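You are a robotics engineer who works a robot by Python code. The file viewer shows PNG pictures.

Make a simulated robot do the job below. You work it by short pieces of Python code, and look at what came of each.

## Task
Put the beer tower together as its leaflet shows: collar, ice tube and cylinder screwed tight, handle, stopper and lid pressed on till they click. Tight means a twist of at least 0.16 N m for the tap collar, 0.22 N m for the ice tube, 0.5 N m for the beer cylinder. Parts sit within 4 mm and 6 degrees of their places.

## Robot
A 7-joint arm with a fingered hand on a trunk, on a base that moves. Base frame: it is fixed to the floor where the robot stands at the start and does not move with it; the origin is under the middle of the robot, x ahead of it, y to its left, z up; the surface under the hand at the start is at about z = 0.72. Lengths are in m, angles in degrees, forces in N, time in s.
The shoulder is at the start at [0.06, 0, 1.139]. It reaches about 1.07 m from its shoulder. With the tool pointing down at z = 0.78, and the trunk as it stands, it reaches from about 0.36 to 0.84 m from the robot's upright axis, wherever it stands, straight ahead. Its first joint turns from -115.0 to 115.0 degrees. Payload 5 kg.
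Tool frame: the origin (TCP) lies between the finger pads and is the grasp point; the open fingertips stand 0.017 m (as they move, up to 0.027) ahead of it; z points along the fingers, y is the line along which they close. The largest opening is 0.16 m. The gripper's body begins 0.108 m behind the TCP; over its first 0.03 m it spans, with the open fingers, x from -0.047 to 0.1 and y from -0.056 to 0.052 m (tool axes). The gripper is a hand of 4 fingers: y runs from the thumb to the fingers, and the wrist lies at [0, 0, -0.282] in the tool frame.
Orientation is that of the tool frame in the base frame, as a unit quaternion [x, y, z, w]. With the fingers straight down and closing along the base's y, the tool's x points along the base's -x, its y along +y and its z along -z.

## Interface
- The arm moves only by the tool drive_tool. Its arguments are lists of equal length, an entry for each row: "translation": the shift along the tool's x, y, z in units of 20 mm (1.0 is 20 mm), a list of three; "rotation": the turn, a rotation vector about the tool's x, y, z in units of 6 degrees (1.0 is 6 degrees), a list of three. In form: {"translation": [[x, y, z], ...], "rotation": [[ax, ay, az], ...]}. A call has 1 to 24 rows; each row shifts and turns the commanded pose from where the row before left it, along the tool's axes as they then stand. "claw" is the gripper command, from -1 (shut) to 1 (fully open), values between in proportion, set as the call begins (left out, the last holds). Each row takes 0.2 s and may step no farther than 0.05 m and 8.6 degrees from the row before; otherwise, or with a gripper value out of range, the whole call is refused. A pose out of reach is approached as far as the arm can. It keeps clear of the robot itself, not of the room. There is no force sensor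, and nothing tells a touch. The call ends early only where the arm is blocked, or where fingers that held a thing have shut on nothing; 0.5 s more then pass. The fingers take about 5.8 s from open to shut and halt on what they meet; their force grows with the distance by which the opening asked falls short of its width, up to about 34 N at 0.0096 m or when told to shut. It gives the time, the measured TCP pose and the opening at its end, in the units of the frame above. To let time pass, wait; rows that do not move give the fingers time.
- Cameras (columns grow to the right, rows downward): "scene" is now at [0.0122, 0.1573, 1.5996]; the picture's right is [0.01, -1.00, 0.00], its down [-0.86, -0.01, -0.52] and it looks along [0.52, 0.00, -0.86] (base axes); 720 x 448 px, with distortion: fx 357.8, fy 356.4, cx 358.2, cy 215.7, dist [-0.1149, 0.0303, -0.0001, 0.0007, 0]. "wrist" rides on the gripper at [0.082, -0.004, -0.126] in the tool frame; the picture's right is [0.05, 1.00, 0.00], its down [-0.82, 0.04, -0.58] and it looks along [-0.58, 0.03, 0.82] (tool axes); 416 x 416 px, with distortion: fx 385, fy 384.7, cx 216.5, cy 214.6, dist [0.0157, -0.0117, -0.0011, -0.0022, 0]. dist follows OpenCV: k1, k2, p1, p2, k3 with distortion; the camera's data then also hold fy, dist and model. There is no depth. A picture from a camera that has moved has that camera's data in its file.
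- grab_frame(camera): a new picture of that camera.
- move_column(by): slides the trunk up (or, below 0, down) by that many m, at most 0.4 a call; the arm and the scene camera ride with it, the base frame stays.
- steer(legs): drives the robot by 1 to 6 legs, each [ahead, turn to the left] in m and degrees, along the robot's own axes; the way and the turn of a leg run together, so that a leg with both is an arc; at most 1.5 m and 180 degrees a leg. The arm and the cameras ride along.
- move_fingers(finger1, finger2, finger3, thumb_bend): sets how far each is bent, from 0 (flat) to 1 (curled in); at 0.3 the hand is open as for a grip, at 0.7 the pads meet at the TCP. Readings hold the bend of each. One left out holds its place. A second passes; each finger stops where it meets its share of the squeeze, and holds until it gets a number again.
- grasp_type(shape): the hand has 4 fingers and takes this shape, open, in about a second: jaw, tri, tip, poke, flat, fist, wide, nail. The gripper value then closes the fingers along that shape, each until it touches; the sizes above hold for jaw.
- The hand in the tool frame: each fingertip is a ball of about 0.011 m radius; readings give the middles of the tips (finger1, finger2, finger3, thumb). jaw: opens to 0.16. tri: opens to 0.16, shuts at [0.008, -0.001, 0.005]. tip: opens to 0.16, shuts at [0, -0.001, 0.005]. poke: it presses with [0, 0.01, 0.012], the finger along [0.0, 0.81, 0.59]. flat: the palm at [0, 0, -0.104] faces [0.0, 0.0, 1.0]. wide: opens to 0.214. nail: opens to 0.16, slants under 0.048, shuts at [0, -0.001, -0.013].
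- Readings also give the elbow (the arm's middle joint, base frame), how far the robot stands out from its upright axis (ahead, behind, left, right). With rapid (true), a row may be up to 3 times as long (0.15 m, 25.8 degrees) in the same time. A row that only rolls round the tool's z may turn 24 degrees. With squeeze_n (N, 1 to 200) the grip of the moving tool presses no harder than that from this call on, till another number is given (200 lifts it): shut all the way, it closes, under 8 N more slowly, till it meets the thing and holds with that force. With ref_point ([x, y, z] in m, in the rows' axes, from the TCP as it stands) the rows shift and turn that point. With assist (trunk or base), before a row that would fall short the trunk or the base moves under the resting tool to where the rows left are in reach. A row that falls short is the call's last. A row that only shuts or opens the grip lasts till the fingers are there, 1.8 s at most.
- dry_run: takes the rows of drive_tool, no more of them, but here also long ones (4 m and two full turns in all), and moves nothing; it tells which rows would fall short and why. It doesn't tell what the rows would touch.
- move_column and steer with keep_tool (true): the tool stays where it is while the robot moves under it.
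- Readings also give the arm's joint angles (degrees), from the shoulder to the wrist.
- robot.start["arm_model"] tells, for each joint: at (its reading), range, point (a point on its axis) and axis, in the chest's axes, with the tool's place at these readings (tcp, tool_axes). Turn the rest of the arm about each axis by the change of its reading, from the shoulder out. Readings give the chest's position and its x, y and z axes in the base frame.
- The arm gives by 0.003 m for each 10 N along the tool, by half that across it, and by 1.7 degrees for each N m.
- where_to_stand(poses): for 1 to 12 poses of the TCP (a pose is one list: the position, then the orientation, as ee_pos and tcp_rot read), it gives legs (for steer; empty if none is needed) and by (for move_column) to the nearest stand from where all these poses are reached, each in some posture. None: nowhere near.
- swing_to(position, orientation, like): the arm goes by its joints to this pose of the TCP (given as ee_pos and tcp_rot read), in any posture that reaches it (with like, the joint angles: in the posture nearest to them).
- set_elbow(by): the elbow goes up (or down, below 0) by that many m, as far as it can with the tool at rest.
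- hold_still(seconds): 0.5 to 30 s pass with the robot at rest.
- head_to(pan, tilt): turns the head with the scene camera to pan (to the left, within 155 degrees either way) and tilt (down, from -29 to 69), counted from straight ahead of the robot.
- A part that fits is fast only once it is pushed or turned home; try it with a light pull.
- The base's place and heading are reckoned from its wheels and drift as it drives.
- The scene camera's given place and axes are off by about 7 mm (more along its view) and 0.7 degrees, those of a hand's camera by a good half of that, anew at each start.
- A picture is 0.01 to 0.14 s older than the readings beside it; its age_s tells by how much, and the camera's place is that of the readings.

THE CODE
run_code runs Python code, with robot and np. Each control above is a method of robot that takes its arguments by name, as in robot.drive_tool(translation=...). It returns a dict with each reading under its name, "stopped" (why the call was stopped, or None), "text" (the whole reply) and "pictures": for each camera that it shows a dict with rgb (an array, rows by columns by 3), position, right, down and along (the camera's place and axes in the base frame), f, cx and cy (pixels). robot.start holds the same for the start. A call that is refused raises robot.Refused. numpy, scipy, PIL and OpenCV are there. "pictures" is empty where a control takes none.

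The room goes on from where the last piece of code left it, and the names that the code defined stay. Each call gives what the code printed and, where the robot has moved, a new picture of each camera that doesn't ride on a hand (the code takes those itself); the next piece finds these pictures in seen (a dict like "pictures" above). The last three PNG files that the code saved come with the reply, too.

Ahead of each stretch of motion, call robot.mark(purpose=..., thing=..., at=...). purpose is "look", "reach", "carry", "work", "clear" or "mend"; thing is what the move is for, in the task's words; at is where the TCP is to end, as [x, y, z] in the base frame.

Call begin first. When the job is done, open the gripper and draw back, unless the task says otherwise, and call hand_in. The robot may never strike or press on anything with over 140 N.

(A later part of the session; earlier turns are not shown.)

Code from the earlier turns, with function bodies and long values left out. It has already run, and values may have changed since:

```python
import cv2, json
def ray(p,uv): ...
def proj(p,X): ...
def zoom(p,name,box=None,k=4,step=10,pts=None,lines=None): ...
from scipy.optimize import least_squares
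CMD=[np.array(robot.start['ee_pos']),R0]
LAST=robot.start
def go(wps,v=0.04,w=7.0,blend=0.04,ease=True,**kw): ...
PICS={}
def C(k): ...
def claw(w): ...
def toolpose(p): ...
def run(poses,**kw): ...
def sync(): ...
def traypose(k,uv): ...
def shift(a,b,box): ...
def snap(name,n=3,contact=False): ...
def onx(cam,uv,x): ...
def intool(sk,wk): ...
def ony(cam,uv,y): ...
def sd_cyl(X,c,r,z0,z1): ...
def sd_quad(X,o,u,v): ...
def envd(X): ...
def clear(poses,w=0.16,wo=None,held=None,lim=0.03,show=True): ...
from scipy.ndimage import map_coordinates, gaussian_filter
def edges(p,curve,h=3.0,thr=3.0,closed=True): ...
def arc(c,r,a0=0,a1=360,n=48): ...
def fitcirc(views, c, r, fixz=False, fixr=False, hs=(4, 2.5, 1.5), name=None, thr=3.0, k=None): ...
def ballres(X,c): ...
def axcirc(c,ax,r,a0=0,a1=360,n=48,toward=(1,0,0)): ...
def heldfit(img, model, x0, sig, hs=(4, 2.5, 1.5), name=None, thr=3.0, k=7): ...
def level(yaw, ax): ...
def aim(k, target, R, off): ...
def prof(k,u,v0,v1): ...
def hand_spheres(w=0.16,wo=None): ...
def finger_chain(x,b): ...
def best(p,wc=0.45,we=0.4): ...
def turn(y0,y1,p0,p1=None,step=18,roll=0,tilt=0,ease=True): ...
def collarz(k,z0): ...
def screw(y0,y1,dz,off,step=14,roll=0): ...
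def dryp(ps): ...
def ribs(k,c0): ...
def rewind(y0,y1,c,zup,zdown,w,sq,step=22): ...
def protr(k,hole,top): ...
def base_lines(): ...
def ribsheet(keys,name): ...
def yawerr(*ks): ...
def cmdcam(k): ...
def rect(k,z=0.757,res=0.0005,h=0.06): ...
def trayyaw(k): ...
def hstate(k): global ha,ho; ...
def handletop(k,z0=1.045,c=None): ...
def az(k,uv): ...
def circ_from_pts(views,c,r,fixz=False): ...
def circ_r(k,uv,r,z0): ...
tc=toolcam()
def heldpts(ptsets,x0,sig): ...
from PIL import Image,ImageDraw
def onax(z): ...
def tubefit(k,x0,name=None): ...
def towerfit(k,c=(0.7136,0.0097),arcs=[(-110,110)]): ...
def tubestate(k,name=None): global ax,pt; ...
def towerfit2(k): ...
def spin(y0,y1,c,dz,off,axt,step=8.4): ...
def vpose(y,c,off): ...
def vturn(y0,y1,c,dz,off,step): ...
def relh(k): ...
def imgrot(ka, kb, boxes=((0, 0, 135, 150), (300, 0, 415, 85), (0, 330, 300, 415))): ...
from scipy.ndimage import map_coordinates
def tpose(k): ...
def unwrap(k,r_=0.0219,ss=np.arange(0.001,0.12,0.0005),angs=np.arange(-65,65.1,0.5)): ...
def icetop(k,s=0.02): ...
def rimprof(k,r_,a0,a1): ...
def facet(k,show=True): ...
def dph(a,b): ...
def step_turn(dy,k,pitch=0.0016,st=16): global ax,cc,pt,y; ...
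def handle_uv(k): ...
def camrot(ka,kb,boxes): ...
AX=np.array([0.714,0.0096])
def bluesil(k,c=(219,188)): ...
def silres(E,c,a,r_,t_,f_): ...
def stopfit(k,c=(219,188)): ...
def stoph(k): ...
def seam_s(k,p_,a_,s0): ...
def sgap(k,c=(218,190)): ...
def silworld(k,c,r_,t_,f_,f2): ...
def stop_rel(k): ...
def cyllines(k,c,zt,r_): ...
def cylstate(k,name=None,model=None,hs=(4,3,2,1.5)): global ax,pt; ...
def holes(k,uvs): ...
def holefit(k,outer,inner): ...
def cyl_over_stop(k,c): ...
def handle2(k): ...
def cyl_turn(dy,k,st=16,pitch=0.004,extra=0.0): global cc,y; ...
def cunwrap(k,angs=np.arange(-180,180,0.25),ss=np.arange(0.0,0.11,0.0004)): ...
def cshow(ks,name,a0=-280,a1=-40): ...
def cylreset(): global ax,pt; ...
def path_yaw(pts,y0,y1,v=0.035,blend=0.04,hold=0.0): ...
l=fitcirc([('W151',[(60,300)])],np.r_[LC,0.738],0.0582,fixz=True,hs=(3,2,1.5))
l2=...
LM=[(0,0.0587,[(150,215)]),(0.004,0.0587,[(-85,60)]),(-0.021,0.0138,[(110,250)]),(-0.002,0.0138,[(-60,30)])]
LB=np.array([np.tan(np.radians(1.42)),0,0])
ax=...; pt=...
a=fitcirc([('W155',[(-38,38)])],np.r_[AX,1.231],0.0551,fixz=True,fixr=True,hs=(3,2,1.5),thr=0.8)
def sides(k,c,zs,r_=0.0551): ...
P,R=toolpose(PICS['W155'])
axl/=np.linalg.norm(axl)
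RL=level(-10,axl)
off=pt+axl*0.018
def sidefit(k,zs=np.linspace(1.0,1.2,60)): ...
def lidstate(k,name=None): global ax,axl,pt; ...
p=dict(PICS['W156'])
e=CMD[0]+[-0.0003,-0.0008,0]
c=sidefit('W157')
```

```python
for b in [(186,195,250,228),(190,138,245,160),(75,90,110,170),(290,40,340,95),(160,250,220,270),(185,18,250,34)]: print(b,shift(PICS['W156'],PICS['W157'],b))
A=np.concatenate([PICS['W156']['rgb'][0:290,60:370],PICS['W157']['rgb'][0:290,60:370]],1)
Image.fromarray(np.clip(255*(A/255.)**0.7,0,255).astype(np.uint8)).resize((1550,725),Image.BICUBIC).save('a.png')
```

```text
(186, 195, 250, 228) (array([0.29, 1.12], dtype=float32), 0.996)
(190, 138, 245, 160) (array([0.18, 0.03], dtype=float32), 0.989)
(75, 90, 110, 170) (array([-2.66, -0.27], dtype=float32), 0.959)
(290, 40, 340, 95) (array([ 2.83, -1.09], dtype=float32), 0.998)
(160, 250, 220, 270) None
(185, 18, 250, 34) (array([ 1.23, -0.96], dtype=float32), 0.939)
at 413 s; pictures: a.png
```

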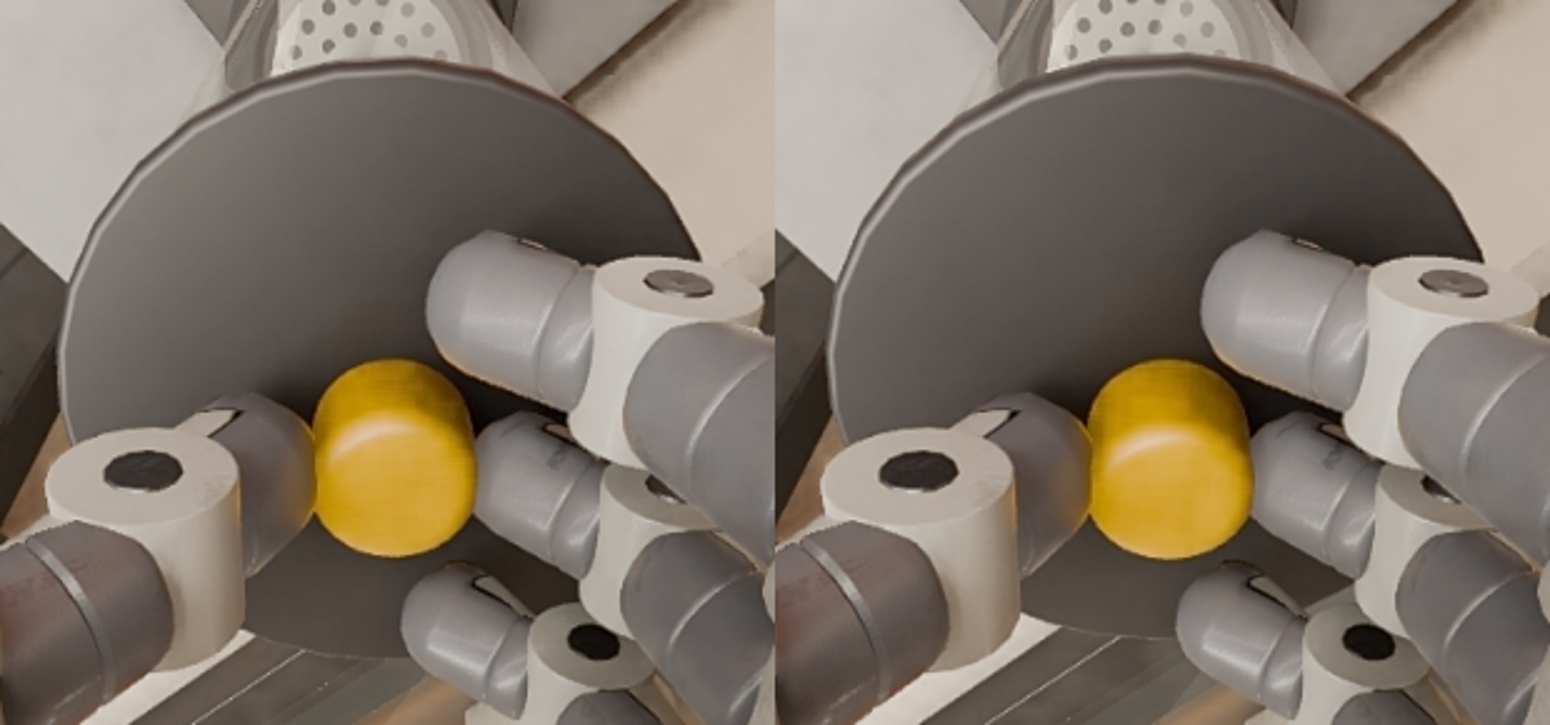

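```python
def lid_edges(k,x,h):
    a=np.r_[x[3:5],1];a/=np.linalg.norm(a)
    return [np.concatenate([edges(PICS[k],proj(tc,axcirc(x[:3]+s*a,a,r_,a0,a1,max(6,int((a1-a0)/3)))),h,1.2) for a0,a1 in arcs]) for s,r_,arcs in LM]
for lean in (0.08,0.11,0.14):
    p_,a_=heldfit(PICS['W157'],LM,[0.002,0.0001,0.0225,lean,-0.035],[.01,.01,.01,.2,.2],hs=(4,2.5,1.5),thr=1.2,name='a.png')
P,R=toolpose(PICS['W157']);al=a_-LB;al/=np.linalg.norm(al);print(P+R.apply(p_),P+R.apply(p_+al*0.018),np.degrees(R.apply(al)[:2]))
# the model's bias where the lid lay flat: fit again with the lean fixed at its true value
for k in ('W151','W152'):
    P,R=toolpose(PICS[k]);a0=R.inv().apply([0,0,-1.])
    for (s,r_,arcs),z in zip([(0,0.0587,[(70,290)] if k=='W151' else [(125,235)]),(0,0.0587,[(-100,-25),(25,100)] if k=='W151' else [(-95,70)]),(0,0.0138,[(90,270)]),(0,0.0138,[(-70,70)])],(0.7390,0.7350,0.7605,0.7405)):
        x=fitcirc([(k,arcs)],np.r_[(l if k=='W151' else l2)[:2],z],r_,fixz=True,hs=(3,2,1.5),thr=1.2)
```

```text
held [0.0017 0.0001 0.021 ] lean [ 4.6118 -2.5682] [(5, -0.16, 0.45), (29, 0.04, 0.25), (28, -0.1, 0.16), (18, -0.43, 0.43)]
held [0.0017 0.0001 0.0211] lean [ 5.241  -2.3926] [(3, -0.71, 0.71), (27, 0.04, 0.46), (28, -0.07, 0.19), (18, -0.34, 0.34)]
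held [0.0017 0.0001 0.0217] lean [ 7.6299 -2.7087] [(7, -0.18, 0.37), (16, 0.05, 0.3), (28, -0.02, 0.23), (18, -0.04, 0.04)]
[0.7143 0.0098 1.2422] [0.7125 0.0098 1.2242] [-5.5715  0.2216]
circle [ 0.4295 -0.2359  0.739   0.0584] n [36] med 0.11
circle [ 0.4282 -0.2367  0.735   0.0595] n [22] med 0.11
circle [ 0.4293 -0.2359  0.7605  0.0139] n [30] med 0.07
circle [ 0.4286 -0.2363  0.7405  0.0139] n [23] med 0.07
circle [ 0.4312 -0.2362  0.739   0.0584] n [16] med 0.13
circle [ 0.4309 -0.2358  0.735   0.0585] n [21] med 0.27
circle [ 0.4303 -0.2367  0.7605  0.0136] n [30] med 0.09
circle [ 0.43   -0.237   0.7405  0.014 ] n [23] med 0.12
at 413 s; pictures: a.png
```

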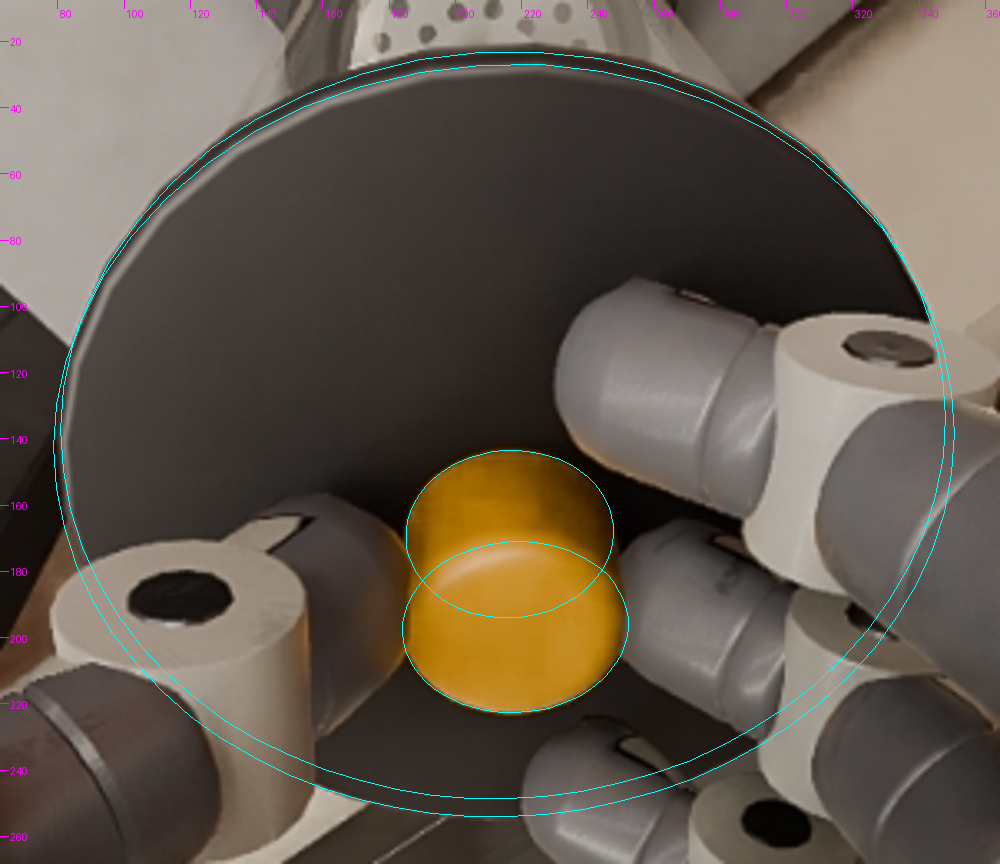

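```python
e=CMD[0].copy();xt=-CMD[1].apply([1,0,0]);xt[2]=0
r=run([(e+0.0013*xt+[0,0.0006,0.0003],RL),(e+0.0025*xt+[0,0.0011,0.0],RL),(e+0.0023*xt+[0,0.0011,-0.0012],RL),(e+0.0017*xt+[0,0.0011,-0.003],RL)])
snap('158',contact=True)
def lidstate2(k,name=None):
    global pt,ax,axl
    import io,contextlib
    im=gaussian_filter(PICS[k]['rgb'].astype(float),(0.8,0.8,0));gy,gx=np.gradient(im,axis=(0,1));G=np.minimum(np.sqrt((gx**2+gy**2).sum(2)),10);bestv=None
    for lean in np.arange(-0.02,0.17,0.02):
        with contextlib.redirect_stdout(io.StringIO()):
            try:p_,a_=heldfit(PICS[k],LM,[0.0001+0.013*lean,pt[1],pt[2],lean,ax[1]],[.01,.01,.01,.2,.2],hs=(4,2.5,1.5),thr=1.2)
            except Exception:continue
        s=0
        for s_,r_,arcs in LM:
            uv=np.concatenate([proj(tc,axcirc(p_+s_*a_,a_,r_,a0,a1,60)) for a0,a1 in arcs]);s+=map_coordinates(G,[uv[:,1],uv[:,0]],order=1).mean()
        if bestv is None or s>bestv[0]:bestv=(s,p_,a_)
    pt,ax=heldfit(PICS[k],LM,list(bestv[1])+list(bestv[2][:2]/bestv[2][2]),[.01,.01,.01,.2,.2],hs=(1.5,),thr=1.2,name=name);axl=ax-LB;axl/=np.linalg.norm(axl)
    P,R=toolpose(PICS[k]);print(' lid edge centre',P+R.apply(pt),'plug end',P+R.apply(pt+axl*0.018),'lean',np.degrees(R.apply(axl)[:2]))
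pt=np.array([0.0017,0.0001,0.0217]);lidstate2('W158','a.png');c=sidefit('W158');print(LAST['fingertips'])
print(shift(PICS['S157'],PICS['S158'],(405,285,424,312)),shift(PICS['S157'],PICS['S158'],(380,345,440,420)))
zoom(PICS['S158'],'c.png',box=(375,255,455,335),k=10,step=10)
```

```text
t 414.2 pos [0.7139, 0.0101, 1.2615] err mm [-1.8  0.9  0.8] deg [ 0.02 -0.07  0.13] w 0.019 bend [0.69, 0.64, 0.69, 0.64] q [-9.0, 39.0, -14.5, 73.7, -10.9, 80.2, -109.8] chest z 1.3749  
held [ 0.0004 -0.0003  0.0224] lean [ 2.5172 -2.3102] [(7, -0.26, 0.38), (24, 0.14, 0.27), (28, -0.08, 0.19), (18, -0.23, 0.23)]
 lid edge centre [0.7138 0.0105 1.2386] plug end [0.7137 0.0104 1.2206] lean [-0.586  -0.1867]
W158 axis by sides [0.713  0.0101] [29, 36] 0.1
[[0.0299, 0.0139, 0.0055], [-0.0007, 0.0222, 0.0073], [-0.0303, 0.0136, 0.0048], [0.0, -0.0235, 0.0045]]
(array([-0.49,  1.18], dtype=float32), 0.94) (array([-0.02, -0.1 ], dtype=float32), 0.997)
at 414 s; pictures: scene, a.png, c.png
```

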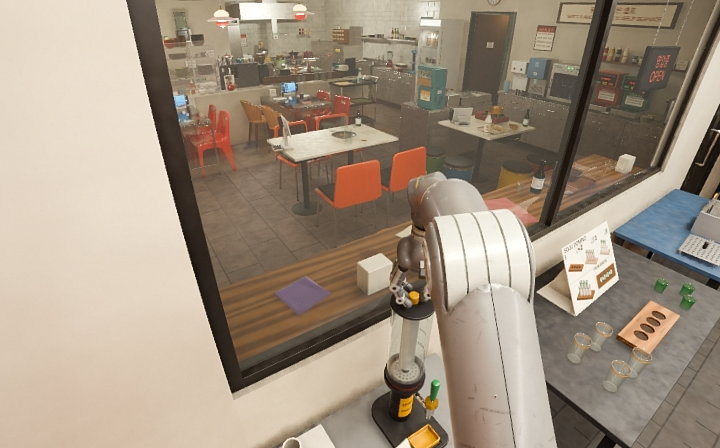

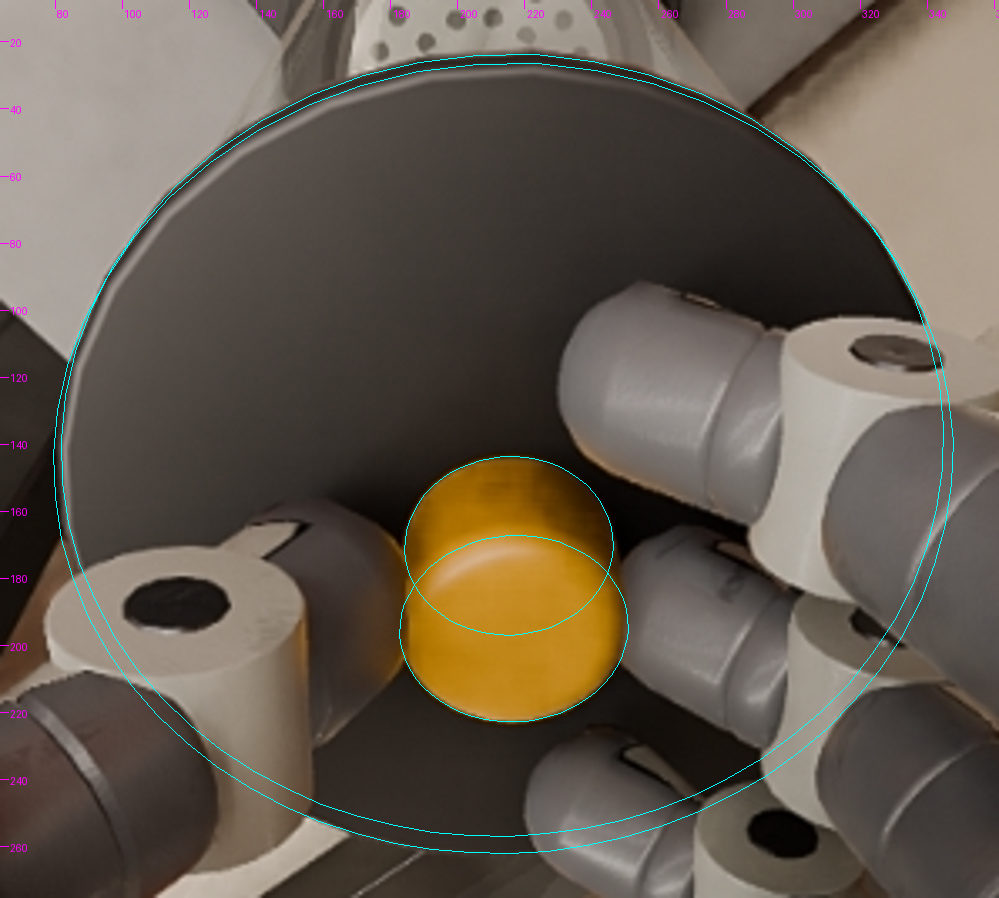

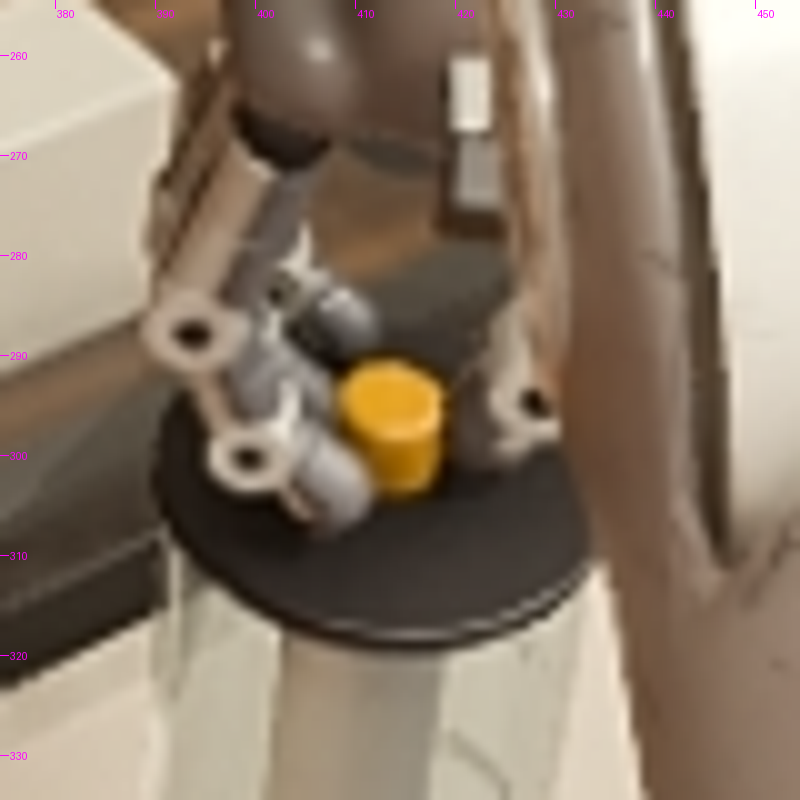

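```python
e=CMD[0]+[-0.0008,-0.0003,0]
robot.mark(purpose='work',thing='lid',at=(e-[0,0,0.005]).tolist())
r=run([(e+[0,0,-d],RL) for d in (0.002,0.005,0.008,0.0105)])
snap('159',contact=True);pt=np.array([0.0004,-0.0003,0.0205]);lidstate2('W159','a.png');c=sidefit('W159');print(LAST['fingertips'])
print(shift(PICS['S158'],PICS['S159'],(396,309,430,323)),shift(PICS['S158'],PICS['S159'],(380,345,440,420)))
zoom(PICS['S159'],'c.png',box=(375,255,455,335),k=10,step=10)
```

```text
t 415.5 pos [0.7148, 0.0097, 1.2572] err mm [-0.1  0.8  7. ] deg [-0.11 -0.18  0.24] w 0.0206 bend [0.69, 0.65, 0.69, 0.64] q [-9.0, 39.2, -14.4, 74.2, -10.7, 79.1, -109.4] chest z 1.3743  
held [0.0003 0.     0.018 ] lean [ 2.6752 -1.2779] [(7, -0.1, 0.14), (23, 0.15, 0.29), (28, -0.11, 0.18), (18, -0.18, 0.18)]
 lid edge centre [0.7144 0.0094 1.2382] plug end [0.7143 0.0097 1.2202] lean [-0.3577  0.6746]
W159 axis by sides [0.7153 0.0104] [31, 33] 0.12
[[0.0297, 0.0134, 0.005], [0.0001, 0.0219, 0.006], [-0.0298, 0.0132, 0.0053], [-0.001, -0.0242, 0.0033]]
(array([0.12, 0.08], dtype=float32), 0.988) (array([-0.07, -0.02], dtype=float32), 0.997)
at 415 s; pictures: scene, a.png, c.png
```

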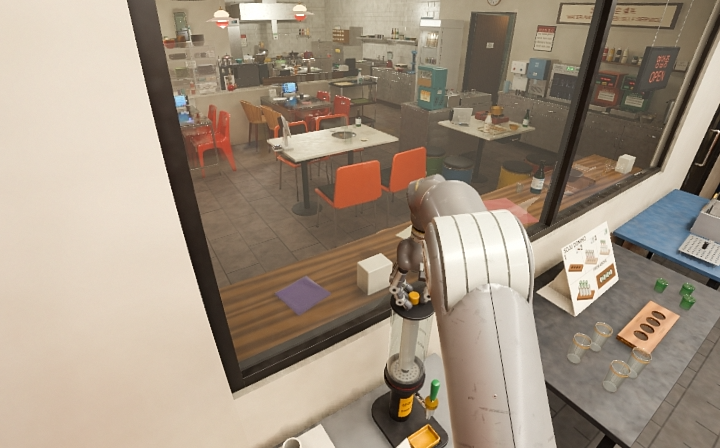

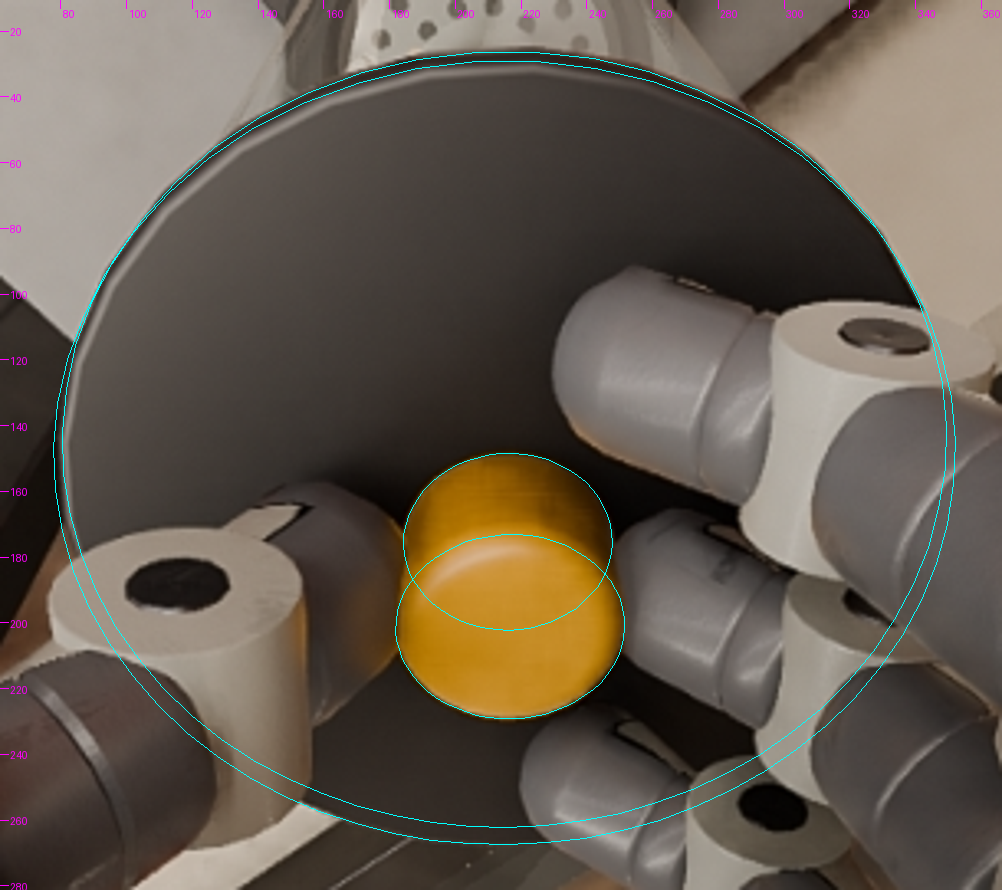

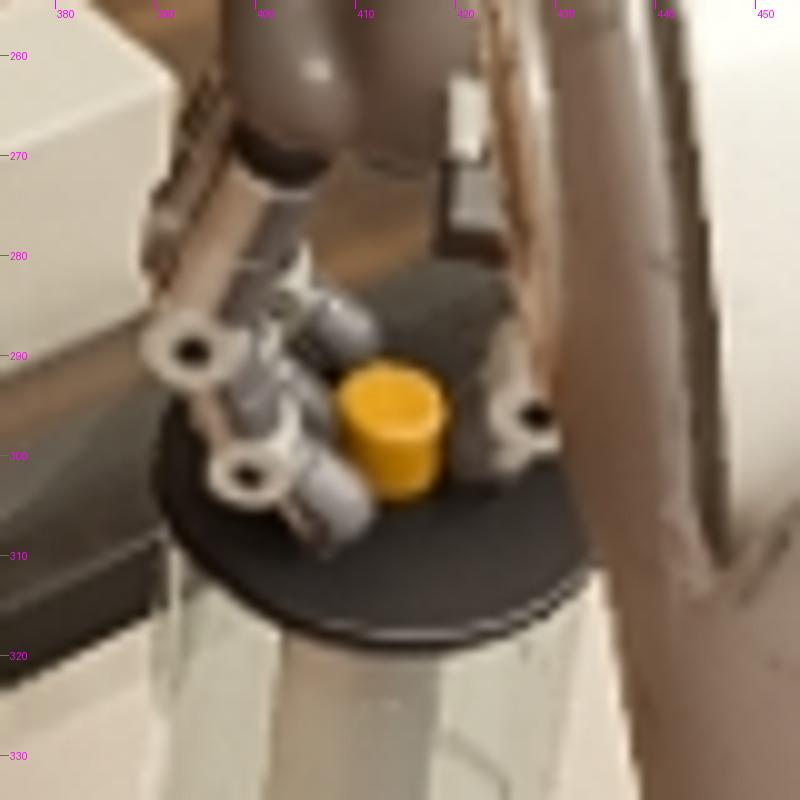

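```python
e=CMD[0].copy()
r=run([(e+[0,0,d],RL) for d in (0.003,0.006,0.0075,0.009,0.011,0.0125)],claw=claw(0.021),squeeze_n=3)
snap('160',contact=True);pt=np.array([0.0004,-0.0003,0.0215]);lidstate2('W160','a.png');print(LAST['fingertips'])
print(shift(PICS['S159'],PICS['S160'],(396,311,430,323)),shift(PICS['S159'],PICS['S160'],(380,345,440,420)),shift(PICS['S159'],PICS['S160'],(385,255,408,295)))
zoom(PICS['S160'],'c.png',box=(375,255,455,335),k=10,step=10)
```

```text
t 417.2 pos [0.7135, 0.01, 1.2619] err mm [-1.4  1.1 -0.8] deg [0.03 0.04 0.25] w 0.0207 bend [0.69, 0.64, 0.69, 0.64] q [-8.9, 38.8, -14.3, 73.8, -11.1, 80.3, -109.7] chest z 1.3733  
held [0.0002 0.0001 0.0194] lean [ 2.3508 -1.9023] [(7, -0.07, 0.37), (22, 0.1, 0.26), (28, -0.13, 0.21), (18, -0.21, 0.21)]
 lid edge centre [0.7139 0.0107 1.2434] plug end [0.7138 0.0107 1.2254] lean [-0.3361  0.1866]
[[0.0297, 0.0134, 0.005], [-0.0004, 0.0218, 0.0067], [-0.0298, 0.0132, 0.0053], [0.0008, -0.0255, 0.0038]]
(array([ 0.18, -1.46], dtype=float32), 0.97) (array([0.09, 0.08], dtype=float32), 0.996) (array([ 0.09, -1.62], dtype=float32), 0.933)
at 417 s; pictures: scene, a.png, c.png
```

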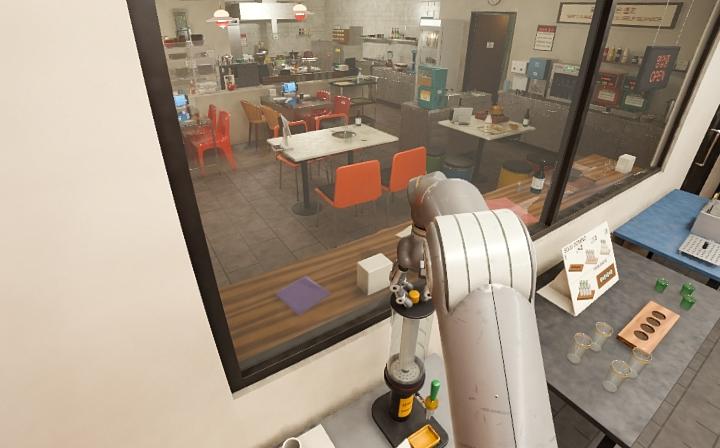

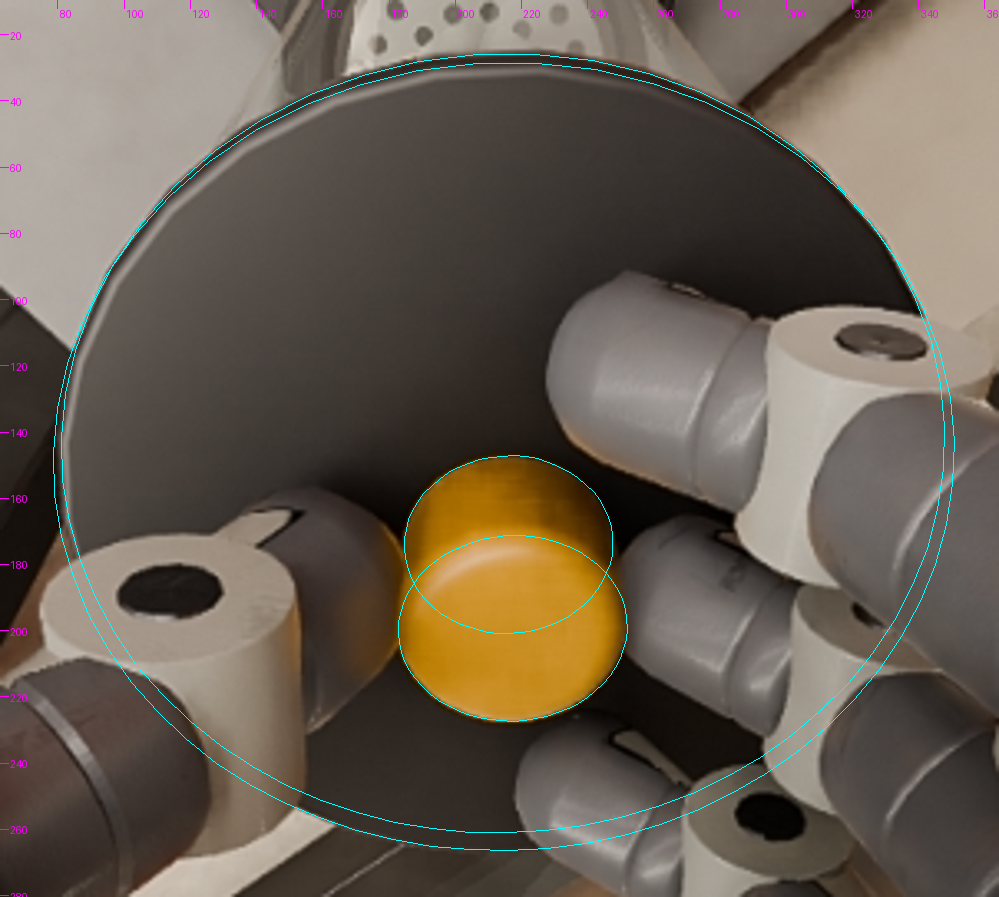

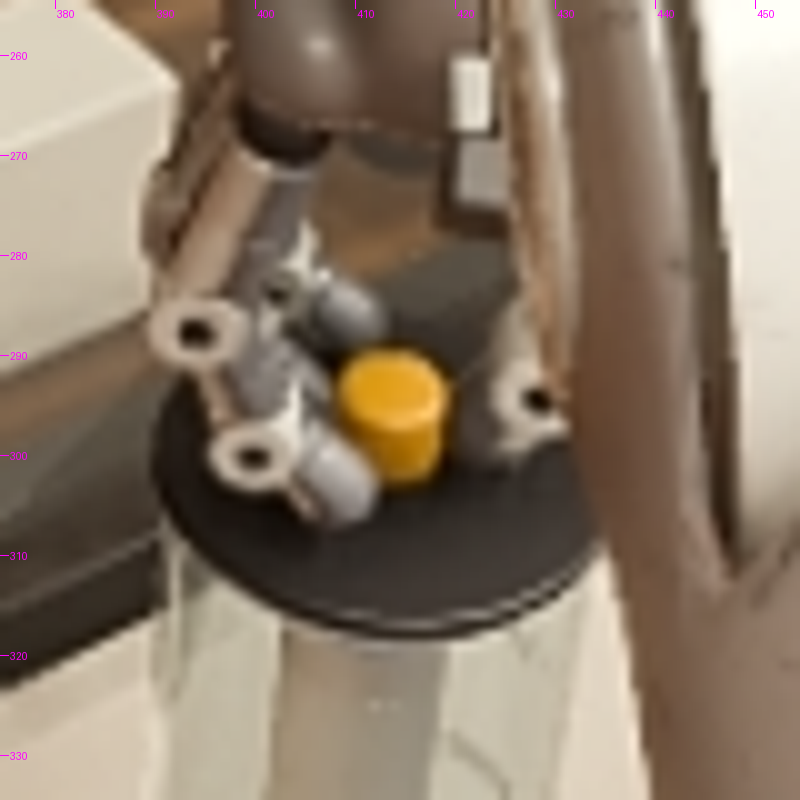

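```python
sidefit('W160')
e=CMD[0].copy()
robot.mark(purpose='mend',thing='lid',at=(e-[0,0,0.006]).tolist())
r=run([(e+[0,0,d],RL) for d in (0.004,0.010,0.016,0.02)],claw=claw(0.016),squeeze_n=16)
snap('161');lidstate2('W161','a.png');sidefit('W161');print(LAST['fingertips'])
def side4(k,zs=np.linspace(1.0,1.2,60)):
    # the cylinder's axis in the tool frame from its two sides, with the lean only loosely tied to the readings
    P,R=toolpose(PICS[k]);c=sidefit(k);E=[]
    lidc=proj(tc,axcirc(pt+ax*0.004,ax,0.0615,0,360,90)).astype(np.float32)
    for Ls in sides(k,c,np.linspace(0.98,1.23,110)):
        m=np.array([cv2.pointPolygonTest(lidc,(float(u),float(v)),False)<0 and v>3 for u,v in Ls]);E.append(edges(PICS[k],Ls[m],1.5,1.0))
    p0=R.inv().apply(np.r_[c,1.231]-P);a0=R.inv().apply([0,0,-1.]);o=np.array(tc['position']);D=[ray(tc,e_) for e_ in E]
    def f(x):
        p=np.r_[x[:2],p0[2]];a=np.r_[x[2:],1];a/=np.linalg.norm(a);out=[]
        for d in D:
            n=np.cross(d,a);n/=np.linalg.norm(n,axis=1,keepdims=True);out+=list((abs(n@(p-o))-0.0551)/0.0004)
        return np.r_[out,(x[2:]-a0[:2])/np.radians(0.15)]
    s=least_squares(f,np.r_[p0[:2],a0[:2]],x_scale=[.001,.001,.003,.003],loss='soft_l1');p=np.r_[s.x[:2],p0[2]];a=np.r_[s.x[2:],1]
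    pe=pt+axl*0.018;d=p+a*(pe[2]-p[2])-pe;print('  axis minus plug end (tool, mm)',np.round(d[:2]*1000,2),'lean fix',np.degrees(s.x[2:]-a0[:2]).round(2));return d
import io,contextlib
keep=(pt.copy(),ax.copy())
for k,z_ in (('W156',0.0228),('W158',0.0224),('W159',0.018),('W160',0.0194),('W161',0.0194)):
    with contextlib.redirect_stdout(io.StringIO()):
        pt=np.array([0.0003,0,z_]);lidstate2(k)
    d=side4(k)
```

```text
W160 axis by sides [0.7133 0.01  ] [31, 38] 0.08
t 418.8 pos [0.7137, 0.0103, 1.2826] err mm [-1.2  1.4 -0.1] deg [ 0.02 -0.07  0.24] w 0.0178 bend [0.7, 0.63, 0.7, 0.65] q [-8.9, 38.0, -14.3, 72.3, -12.5, 83.2, -110.5] chest z 1.3733  
held [0.0002 0.0018 0.0195] lean [ 2.3761 -3.7906] [(8, -0.11, 0.33), (21, 0.11, 0.28), (28, -0.08, 0.19), (18, -0.14, 0.14)]
 lid edge centre [0.7146 0.0121 1.2632] plug end [0.7144 0.0115 1.2452] lean [-0.7124 -1.6969]
W161 axis by sides [0.7136 0.0094] [29, 41] 0.12
[[0.0306, 0.012, 0.0048], [-0.0002, 0.0245, 0.0073], [-0.0294, 0.011, 0.0051], [-0.0003, -0.0218, 0.0041]]
W156 axis by sides [0.7136 0.0092] [29, 28] 0.11
  axis minus plug end (tool, mm) [ 0.12 -1.03] lean fix [0.08 0.01]
W158 axis by sides [0.713  0.0101] [29, 36] 0.1
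  axis minus plug end (tool, mm) [ 0.4  -0.65] lean fix [0.1  0.08]
W159 axis by sides [0.7153 0.0104] [31, 33] 0.12
  axis minus plug end (tool, mm) [-0.71  0.44] lean fix [-0.04  0.19]
W160 axis by sides [0.7133 0.01  ] [31, 38] 0.08
  axis minus plug end (tool, mm) [ 0.22 -0.97] lean fix [0.07 0.06]
W161 axis by sides [0.7136 0.0094] [29, 41] 0.12
  axis minus plug end (tool, mm) [ 0.11 -2.21] lean fix [ 0.1  -0.02]
at 419 s; pictures: scene, a.png
```

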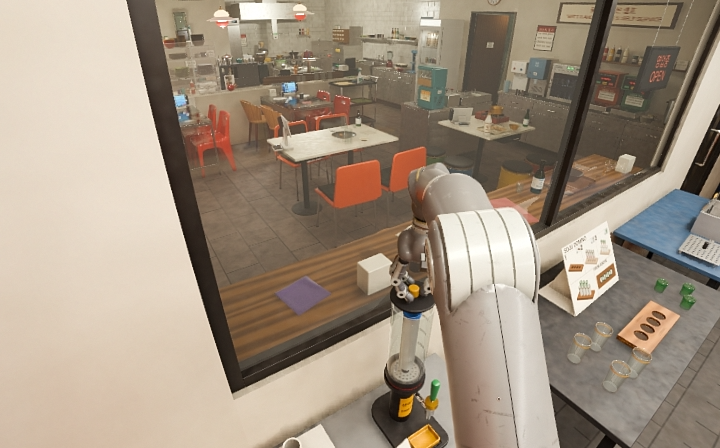

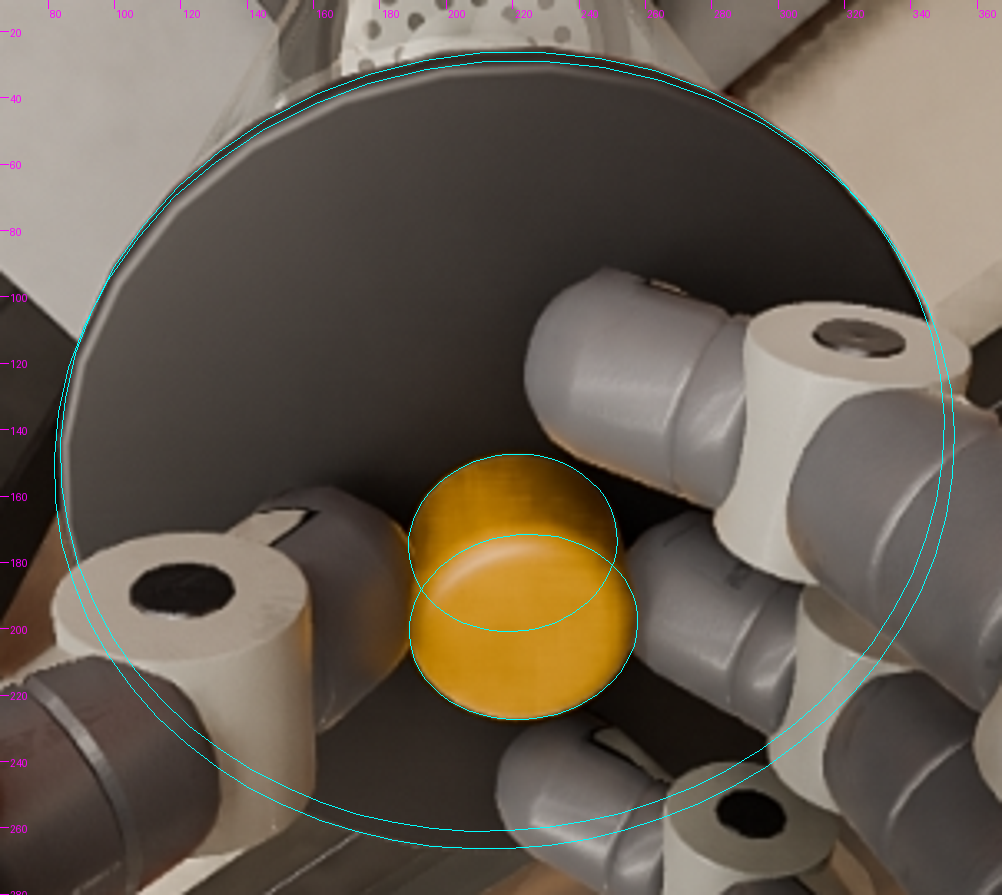

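```python
LB=np.array([np.tan(np.radians(1.95)),0,0]);axl=ax-LB;axl/=np.linalg.norm(axl)
off=pt+axl*0.018;cur=CMD[0]+CMD[1].apply(off+np.array([0.0,-0.0018,0]))
RL=level(-10,axl);e=cur+[0,0,-0.011]-RL.apply(off)
r=go([(e,RL)],v=0.006,w=1.0)
snap('162');lidstate2('W162');d=side4('W162');print(LAST['fingertips'])
```

```text
t 419.7 pos [0.7133, 0.0071, 1.2719] err mm [-1.1  1.1  0.3] deg [ 0.12 -0.41  0.12] w 0.0173 bend [0.69, 0.63, 0.7, 0.65] q [-7.4, 38.0, -13.4, 73.9, -10.1, 80.8, -111.1] chest z 1.3733  
held [0.0002 0.0011 0.02  ] lean [ 2.3681 -2.6781] [(7, -0.04, 0.31), (22, 0.16, 0.21), (28, -0.14, 0.16), (18, -0.27, 0.27)]
 lid edge centre [0.7147 0.0089 1.2522] plug end [0.7149 0.0093 1.2342] lean [0.5643 1.0847]
W162 axis by sides [0.7144 0.0089] [25, 41] 0.07
  axis minus plug end (tool, mm) [ 0.41 -0.33] lean fix [ 0.01 -0.04]
[[0.0306, 0.012, 0.0048], [-0.0002, 0.0245, 0.0073], [-0.0302, 0.0125, 0.0052], [-0.0002, -0.0228, 0.0036]]
at 420 s; pictures: scene
```

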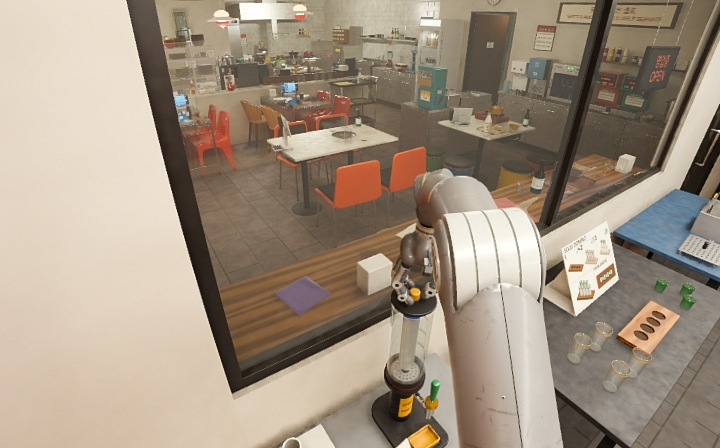

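```python
off=pt+axl*0.018;cur=CMD[0]+CMD[1].apply(off)
am=np.array([axl[0],np.tan(np.radians(-2.9)),1]);am/=np.linalg.norm(am);RL=level(-10,am);e=cur-RL.apply(off)
r=run([(e+[0,0,-d],RL) for d in (0.0005,0.002,0.004,0.006,0.008)])
snap('163',contact=True);lidstate2('W163','a.png');d=side4('W163');print(LAST['fingertips'])
zoom(PICS['S163'],'c.png',box=(375,255,455,335),k=10,step=10)
```

```text
t 421.2 pos [0.7137, 0.0069, 1.2619] err mm [-0.8  0.3 -1.7] deg [ 0.11 -0.15  0.13] w 0.0168 bend [0.7, 0.63, 0.7, 0.65] q [-7.9, 38.6, -13.6, 74.1, -10.5, 80.1, -110.4] chest z 1.3733  
held [0.0002 0.001  0.0198] lean [ 2.5972 -2.6721] [(7, -0.13, 0.3), (23, 0.03, 0.22), (28, -0.12, 0.2), (18, -0.24, 0.24)]
 lid edge centre [0.7139 0.0092 1.2428] plug end [0.7139 0.0093 1.2248] lean [-0.0833  0.3468]
W163 axis by sides [0.7134 0.0094] [28, 36] 0.08
  axis minus plug end (tool, mm) [ 0.51 -0.02] lean fix [0.01 0.03]
[[0.0306, 0.012, 0.0048], [-0.0005, 0.0227, 0.0073], [-0.0302, 0.0125, 0.0052], [-0.0002, -0.0228, 0.0036]]
at 421 s; pictures: scene, a.png, c.png
```

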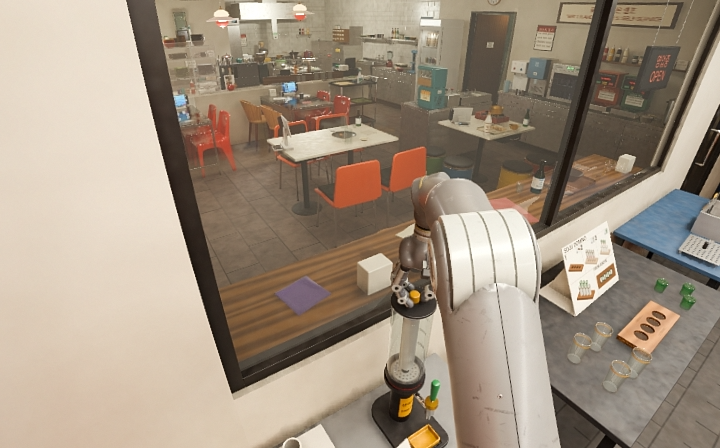

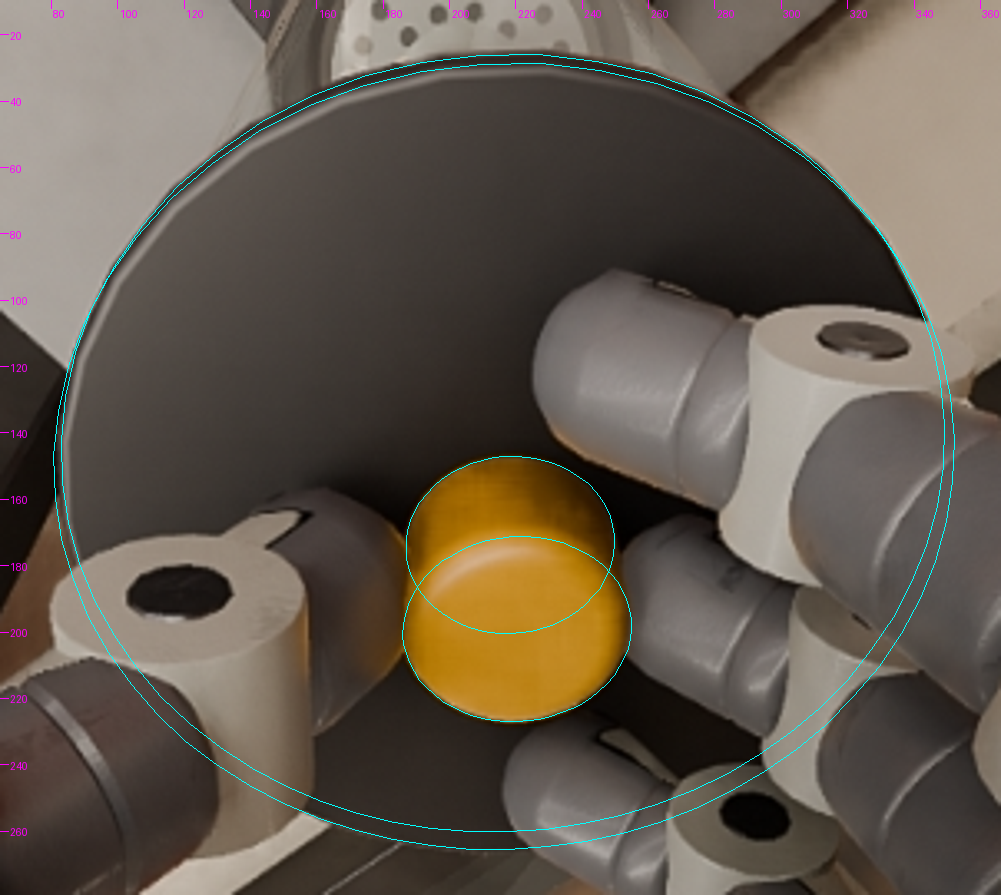

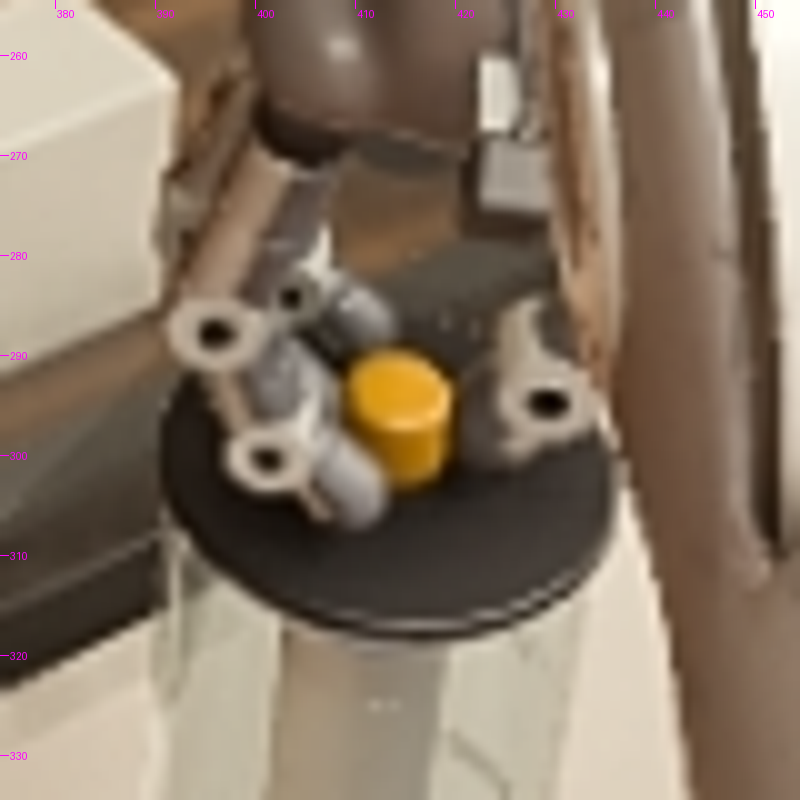

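```python
def scene_lr(k,c,z,r_,ref='S151'):
    p=dict(PICS[k])
    for key in ('position','right','down','along'):p[key]=PICS[ref][key]
    PICS['Stmp']=p;s=shift(PICS[ref],PICS[k],(372,345,440,440))[0]
    x=fitcirc([('Stmp',[(-110,-20),(20,100)])],np.r_[c,z],r_,fixz=True,hs=(2,1.5,1),thr=1.5);print('  ',k,'picture shift',s,'=> y',round(x[1]+s[0]*0.0025,4),'x',round(x[0]+s[1]*0.0035,4))
scene_lr('S151',AX,1.231,0.055)
for k,z in (('S158',1.234),('S159',1.234),('S160',1.239),('S163',1.239)): scene_lr(k,AX,z,0.0587)
def knob_uv(k):
    im=PICS[k]['rgb'].astype(float);m=np.clip(im[...,0]-im[...,2]-60,0,40);mm=np.zeros_like(m);mm[275:312,400:428]=m[275:312,400:428];v,u=np.mgrid[:448,:720]
    return np.round(np.array([(mm*u).sum(),(mm*v).sum()])/mm.sum()-shift(PICS['S151'],PICS[k],(372,345,440,440))[0],2)
for k in ('S158','S159','S160','S163'):print(k,knob_uv(k))
im=PICS['S151']['rgb'].astype(float);m=np.clip(im[...,2]-im[...,0]-20,0,40);mm=np.zeros_like(m);mm[295:325,395:428]=m[295:325,395:428];v,u=np.mgrid[:448,:720];su=np.array([(mm*u).sum(),(mm*v).sum()])/mm.sum()
d_=su-proj(C('S151'),np.array([np.r_[AX,1.201]]));print('expected knob',[np.round(proj(C('S151'),np.array([np.r_[AX,z]]))+d_,2) for z in (1.2505,1.2555)])
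```

```text
circle [0.714  0.0116 1.231  0.0536] n [18] med 0.2
   S151 picture shift [ 0. -0.] => y 0.0116 x 0.714
circle [0.7131 0.0099 1.234  0.0589] n [20] med 0.11
   S158 picture shift [-0.    0.13] => y 0.0099 x 0.7135
circle [0.7139 0.0089 1.234  0.0599] n [21] med 0.14
   S159 picture shift [-0.08  0.12] => y 0.0087 x 0.7143
circle [0.7132 0.0096 1.239  0.0597] n [22] med 0.15
   S160 picture shift [0.02 0.19] => y 0.0097 x 0.7139
circle [0.7113 0.0089 1.239  0.0585] n [22] med 0.11
   S163 picture shift [0.   0.21] => y 0.0089 x 0.712
S158 [414.01 296.44]
S159 [413.97 296.69]
S160 [414.05 295.36]
S163 [414.71 295.53]
expected knob [array([413.56, 297.01]), array([413.73, 295.54])]
at 421 s; pictures: none, as the robot has not moved
```

```python
e=CMD[0]+[0.0,0.0007,0]
robot.mark(purpose='work',thing='lid',at=(e-[0,0,0.006]).tolist())
r=run([(e+[0,0,-d],RL) for d in (0.001,0.003,0.0055,0.009,0.013,0.017)])
snap('164',contact=True);pt=np.array([0.0003,0.0005,0.018]);lidstate2('W164','a.png');d=side4('W164');print(LAST['fingertips'])
print(knob_uv('S164'));scene_lr('S164',AX,1.234,0.0587)
print(shift(PICS['S159'],PICS['S164'],(396,311,430,323)),shift(PICS['S159'],PICS['S164'],(380,345,440,420)))
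zoom(PICS['S164'],'c.png',box=(375,255,455,335),k=10,step=10)
```

```text
t 422.8 pos [0.7131, 0.0062, 1.2551] err mm [-1.4 -1.1  8.5] deg [-0.37 -0.46  0.23] w 0.018 bend [0.7, 0.63, 0.7, 0.64] q [-8.0, 38.9, -13.5, 74.7, -10.3, 78.5, -109.7] chest z 1.3734  
held [0.0001 0.0027 0.0182] lean [ 2.8563 -2.6879] [(8, 0.0, 0.24), (20, 0.13, 0.25), (28, -0.06, 0.21), (18, -0.15, 0.15)]
 lid edge centre [0.7142 0.0094 1.2374] plug end [0.7142 0.0093 1.2194] lean [ 0.0774 -0.0731]
W164 axis by sides [0.7138 0.0094] [29, 35] 0.08
  axis minus plug end (tool, mm) [ 0.42 -0.06] lean fix [-0.01  0.04]
[[0.0304, 0.0108, 0.0045], [0.0003, 0.0251, 0.0071], [-0.0298, 0.0113, 0.0048], [0.0005, -0.0212, 0.0023]]
[414.17 296.76]
circle [0.7112 0.0107 1.234  0.0584] n [24] med 0.14
   S164 picture shift [-0.06  0.13] => y 0.0105 x 0.7117
(array([0.15, 0.2 ], dtype=float32), 0.981) (array([0.03, 0.  ], dtype=float32), 0.998)
at 423 s; pictures: scene, a.png, c.png
```

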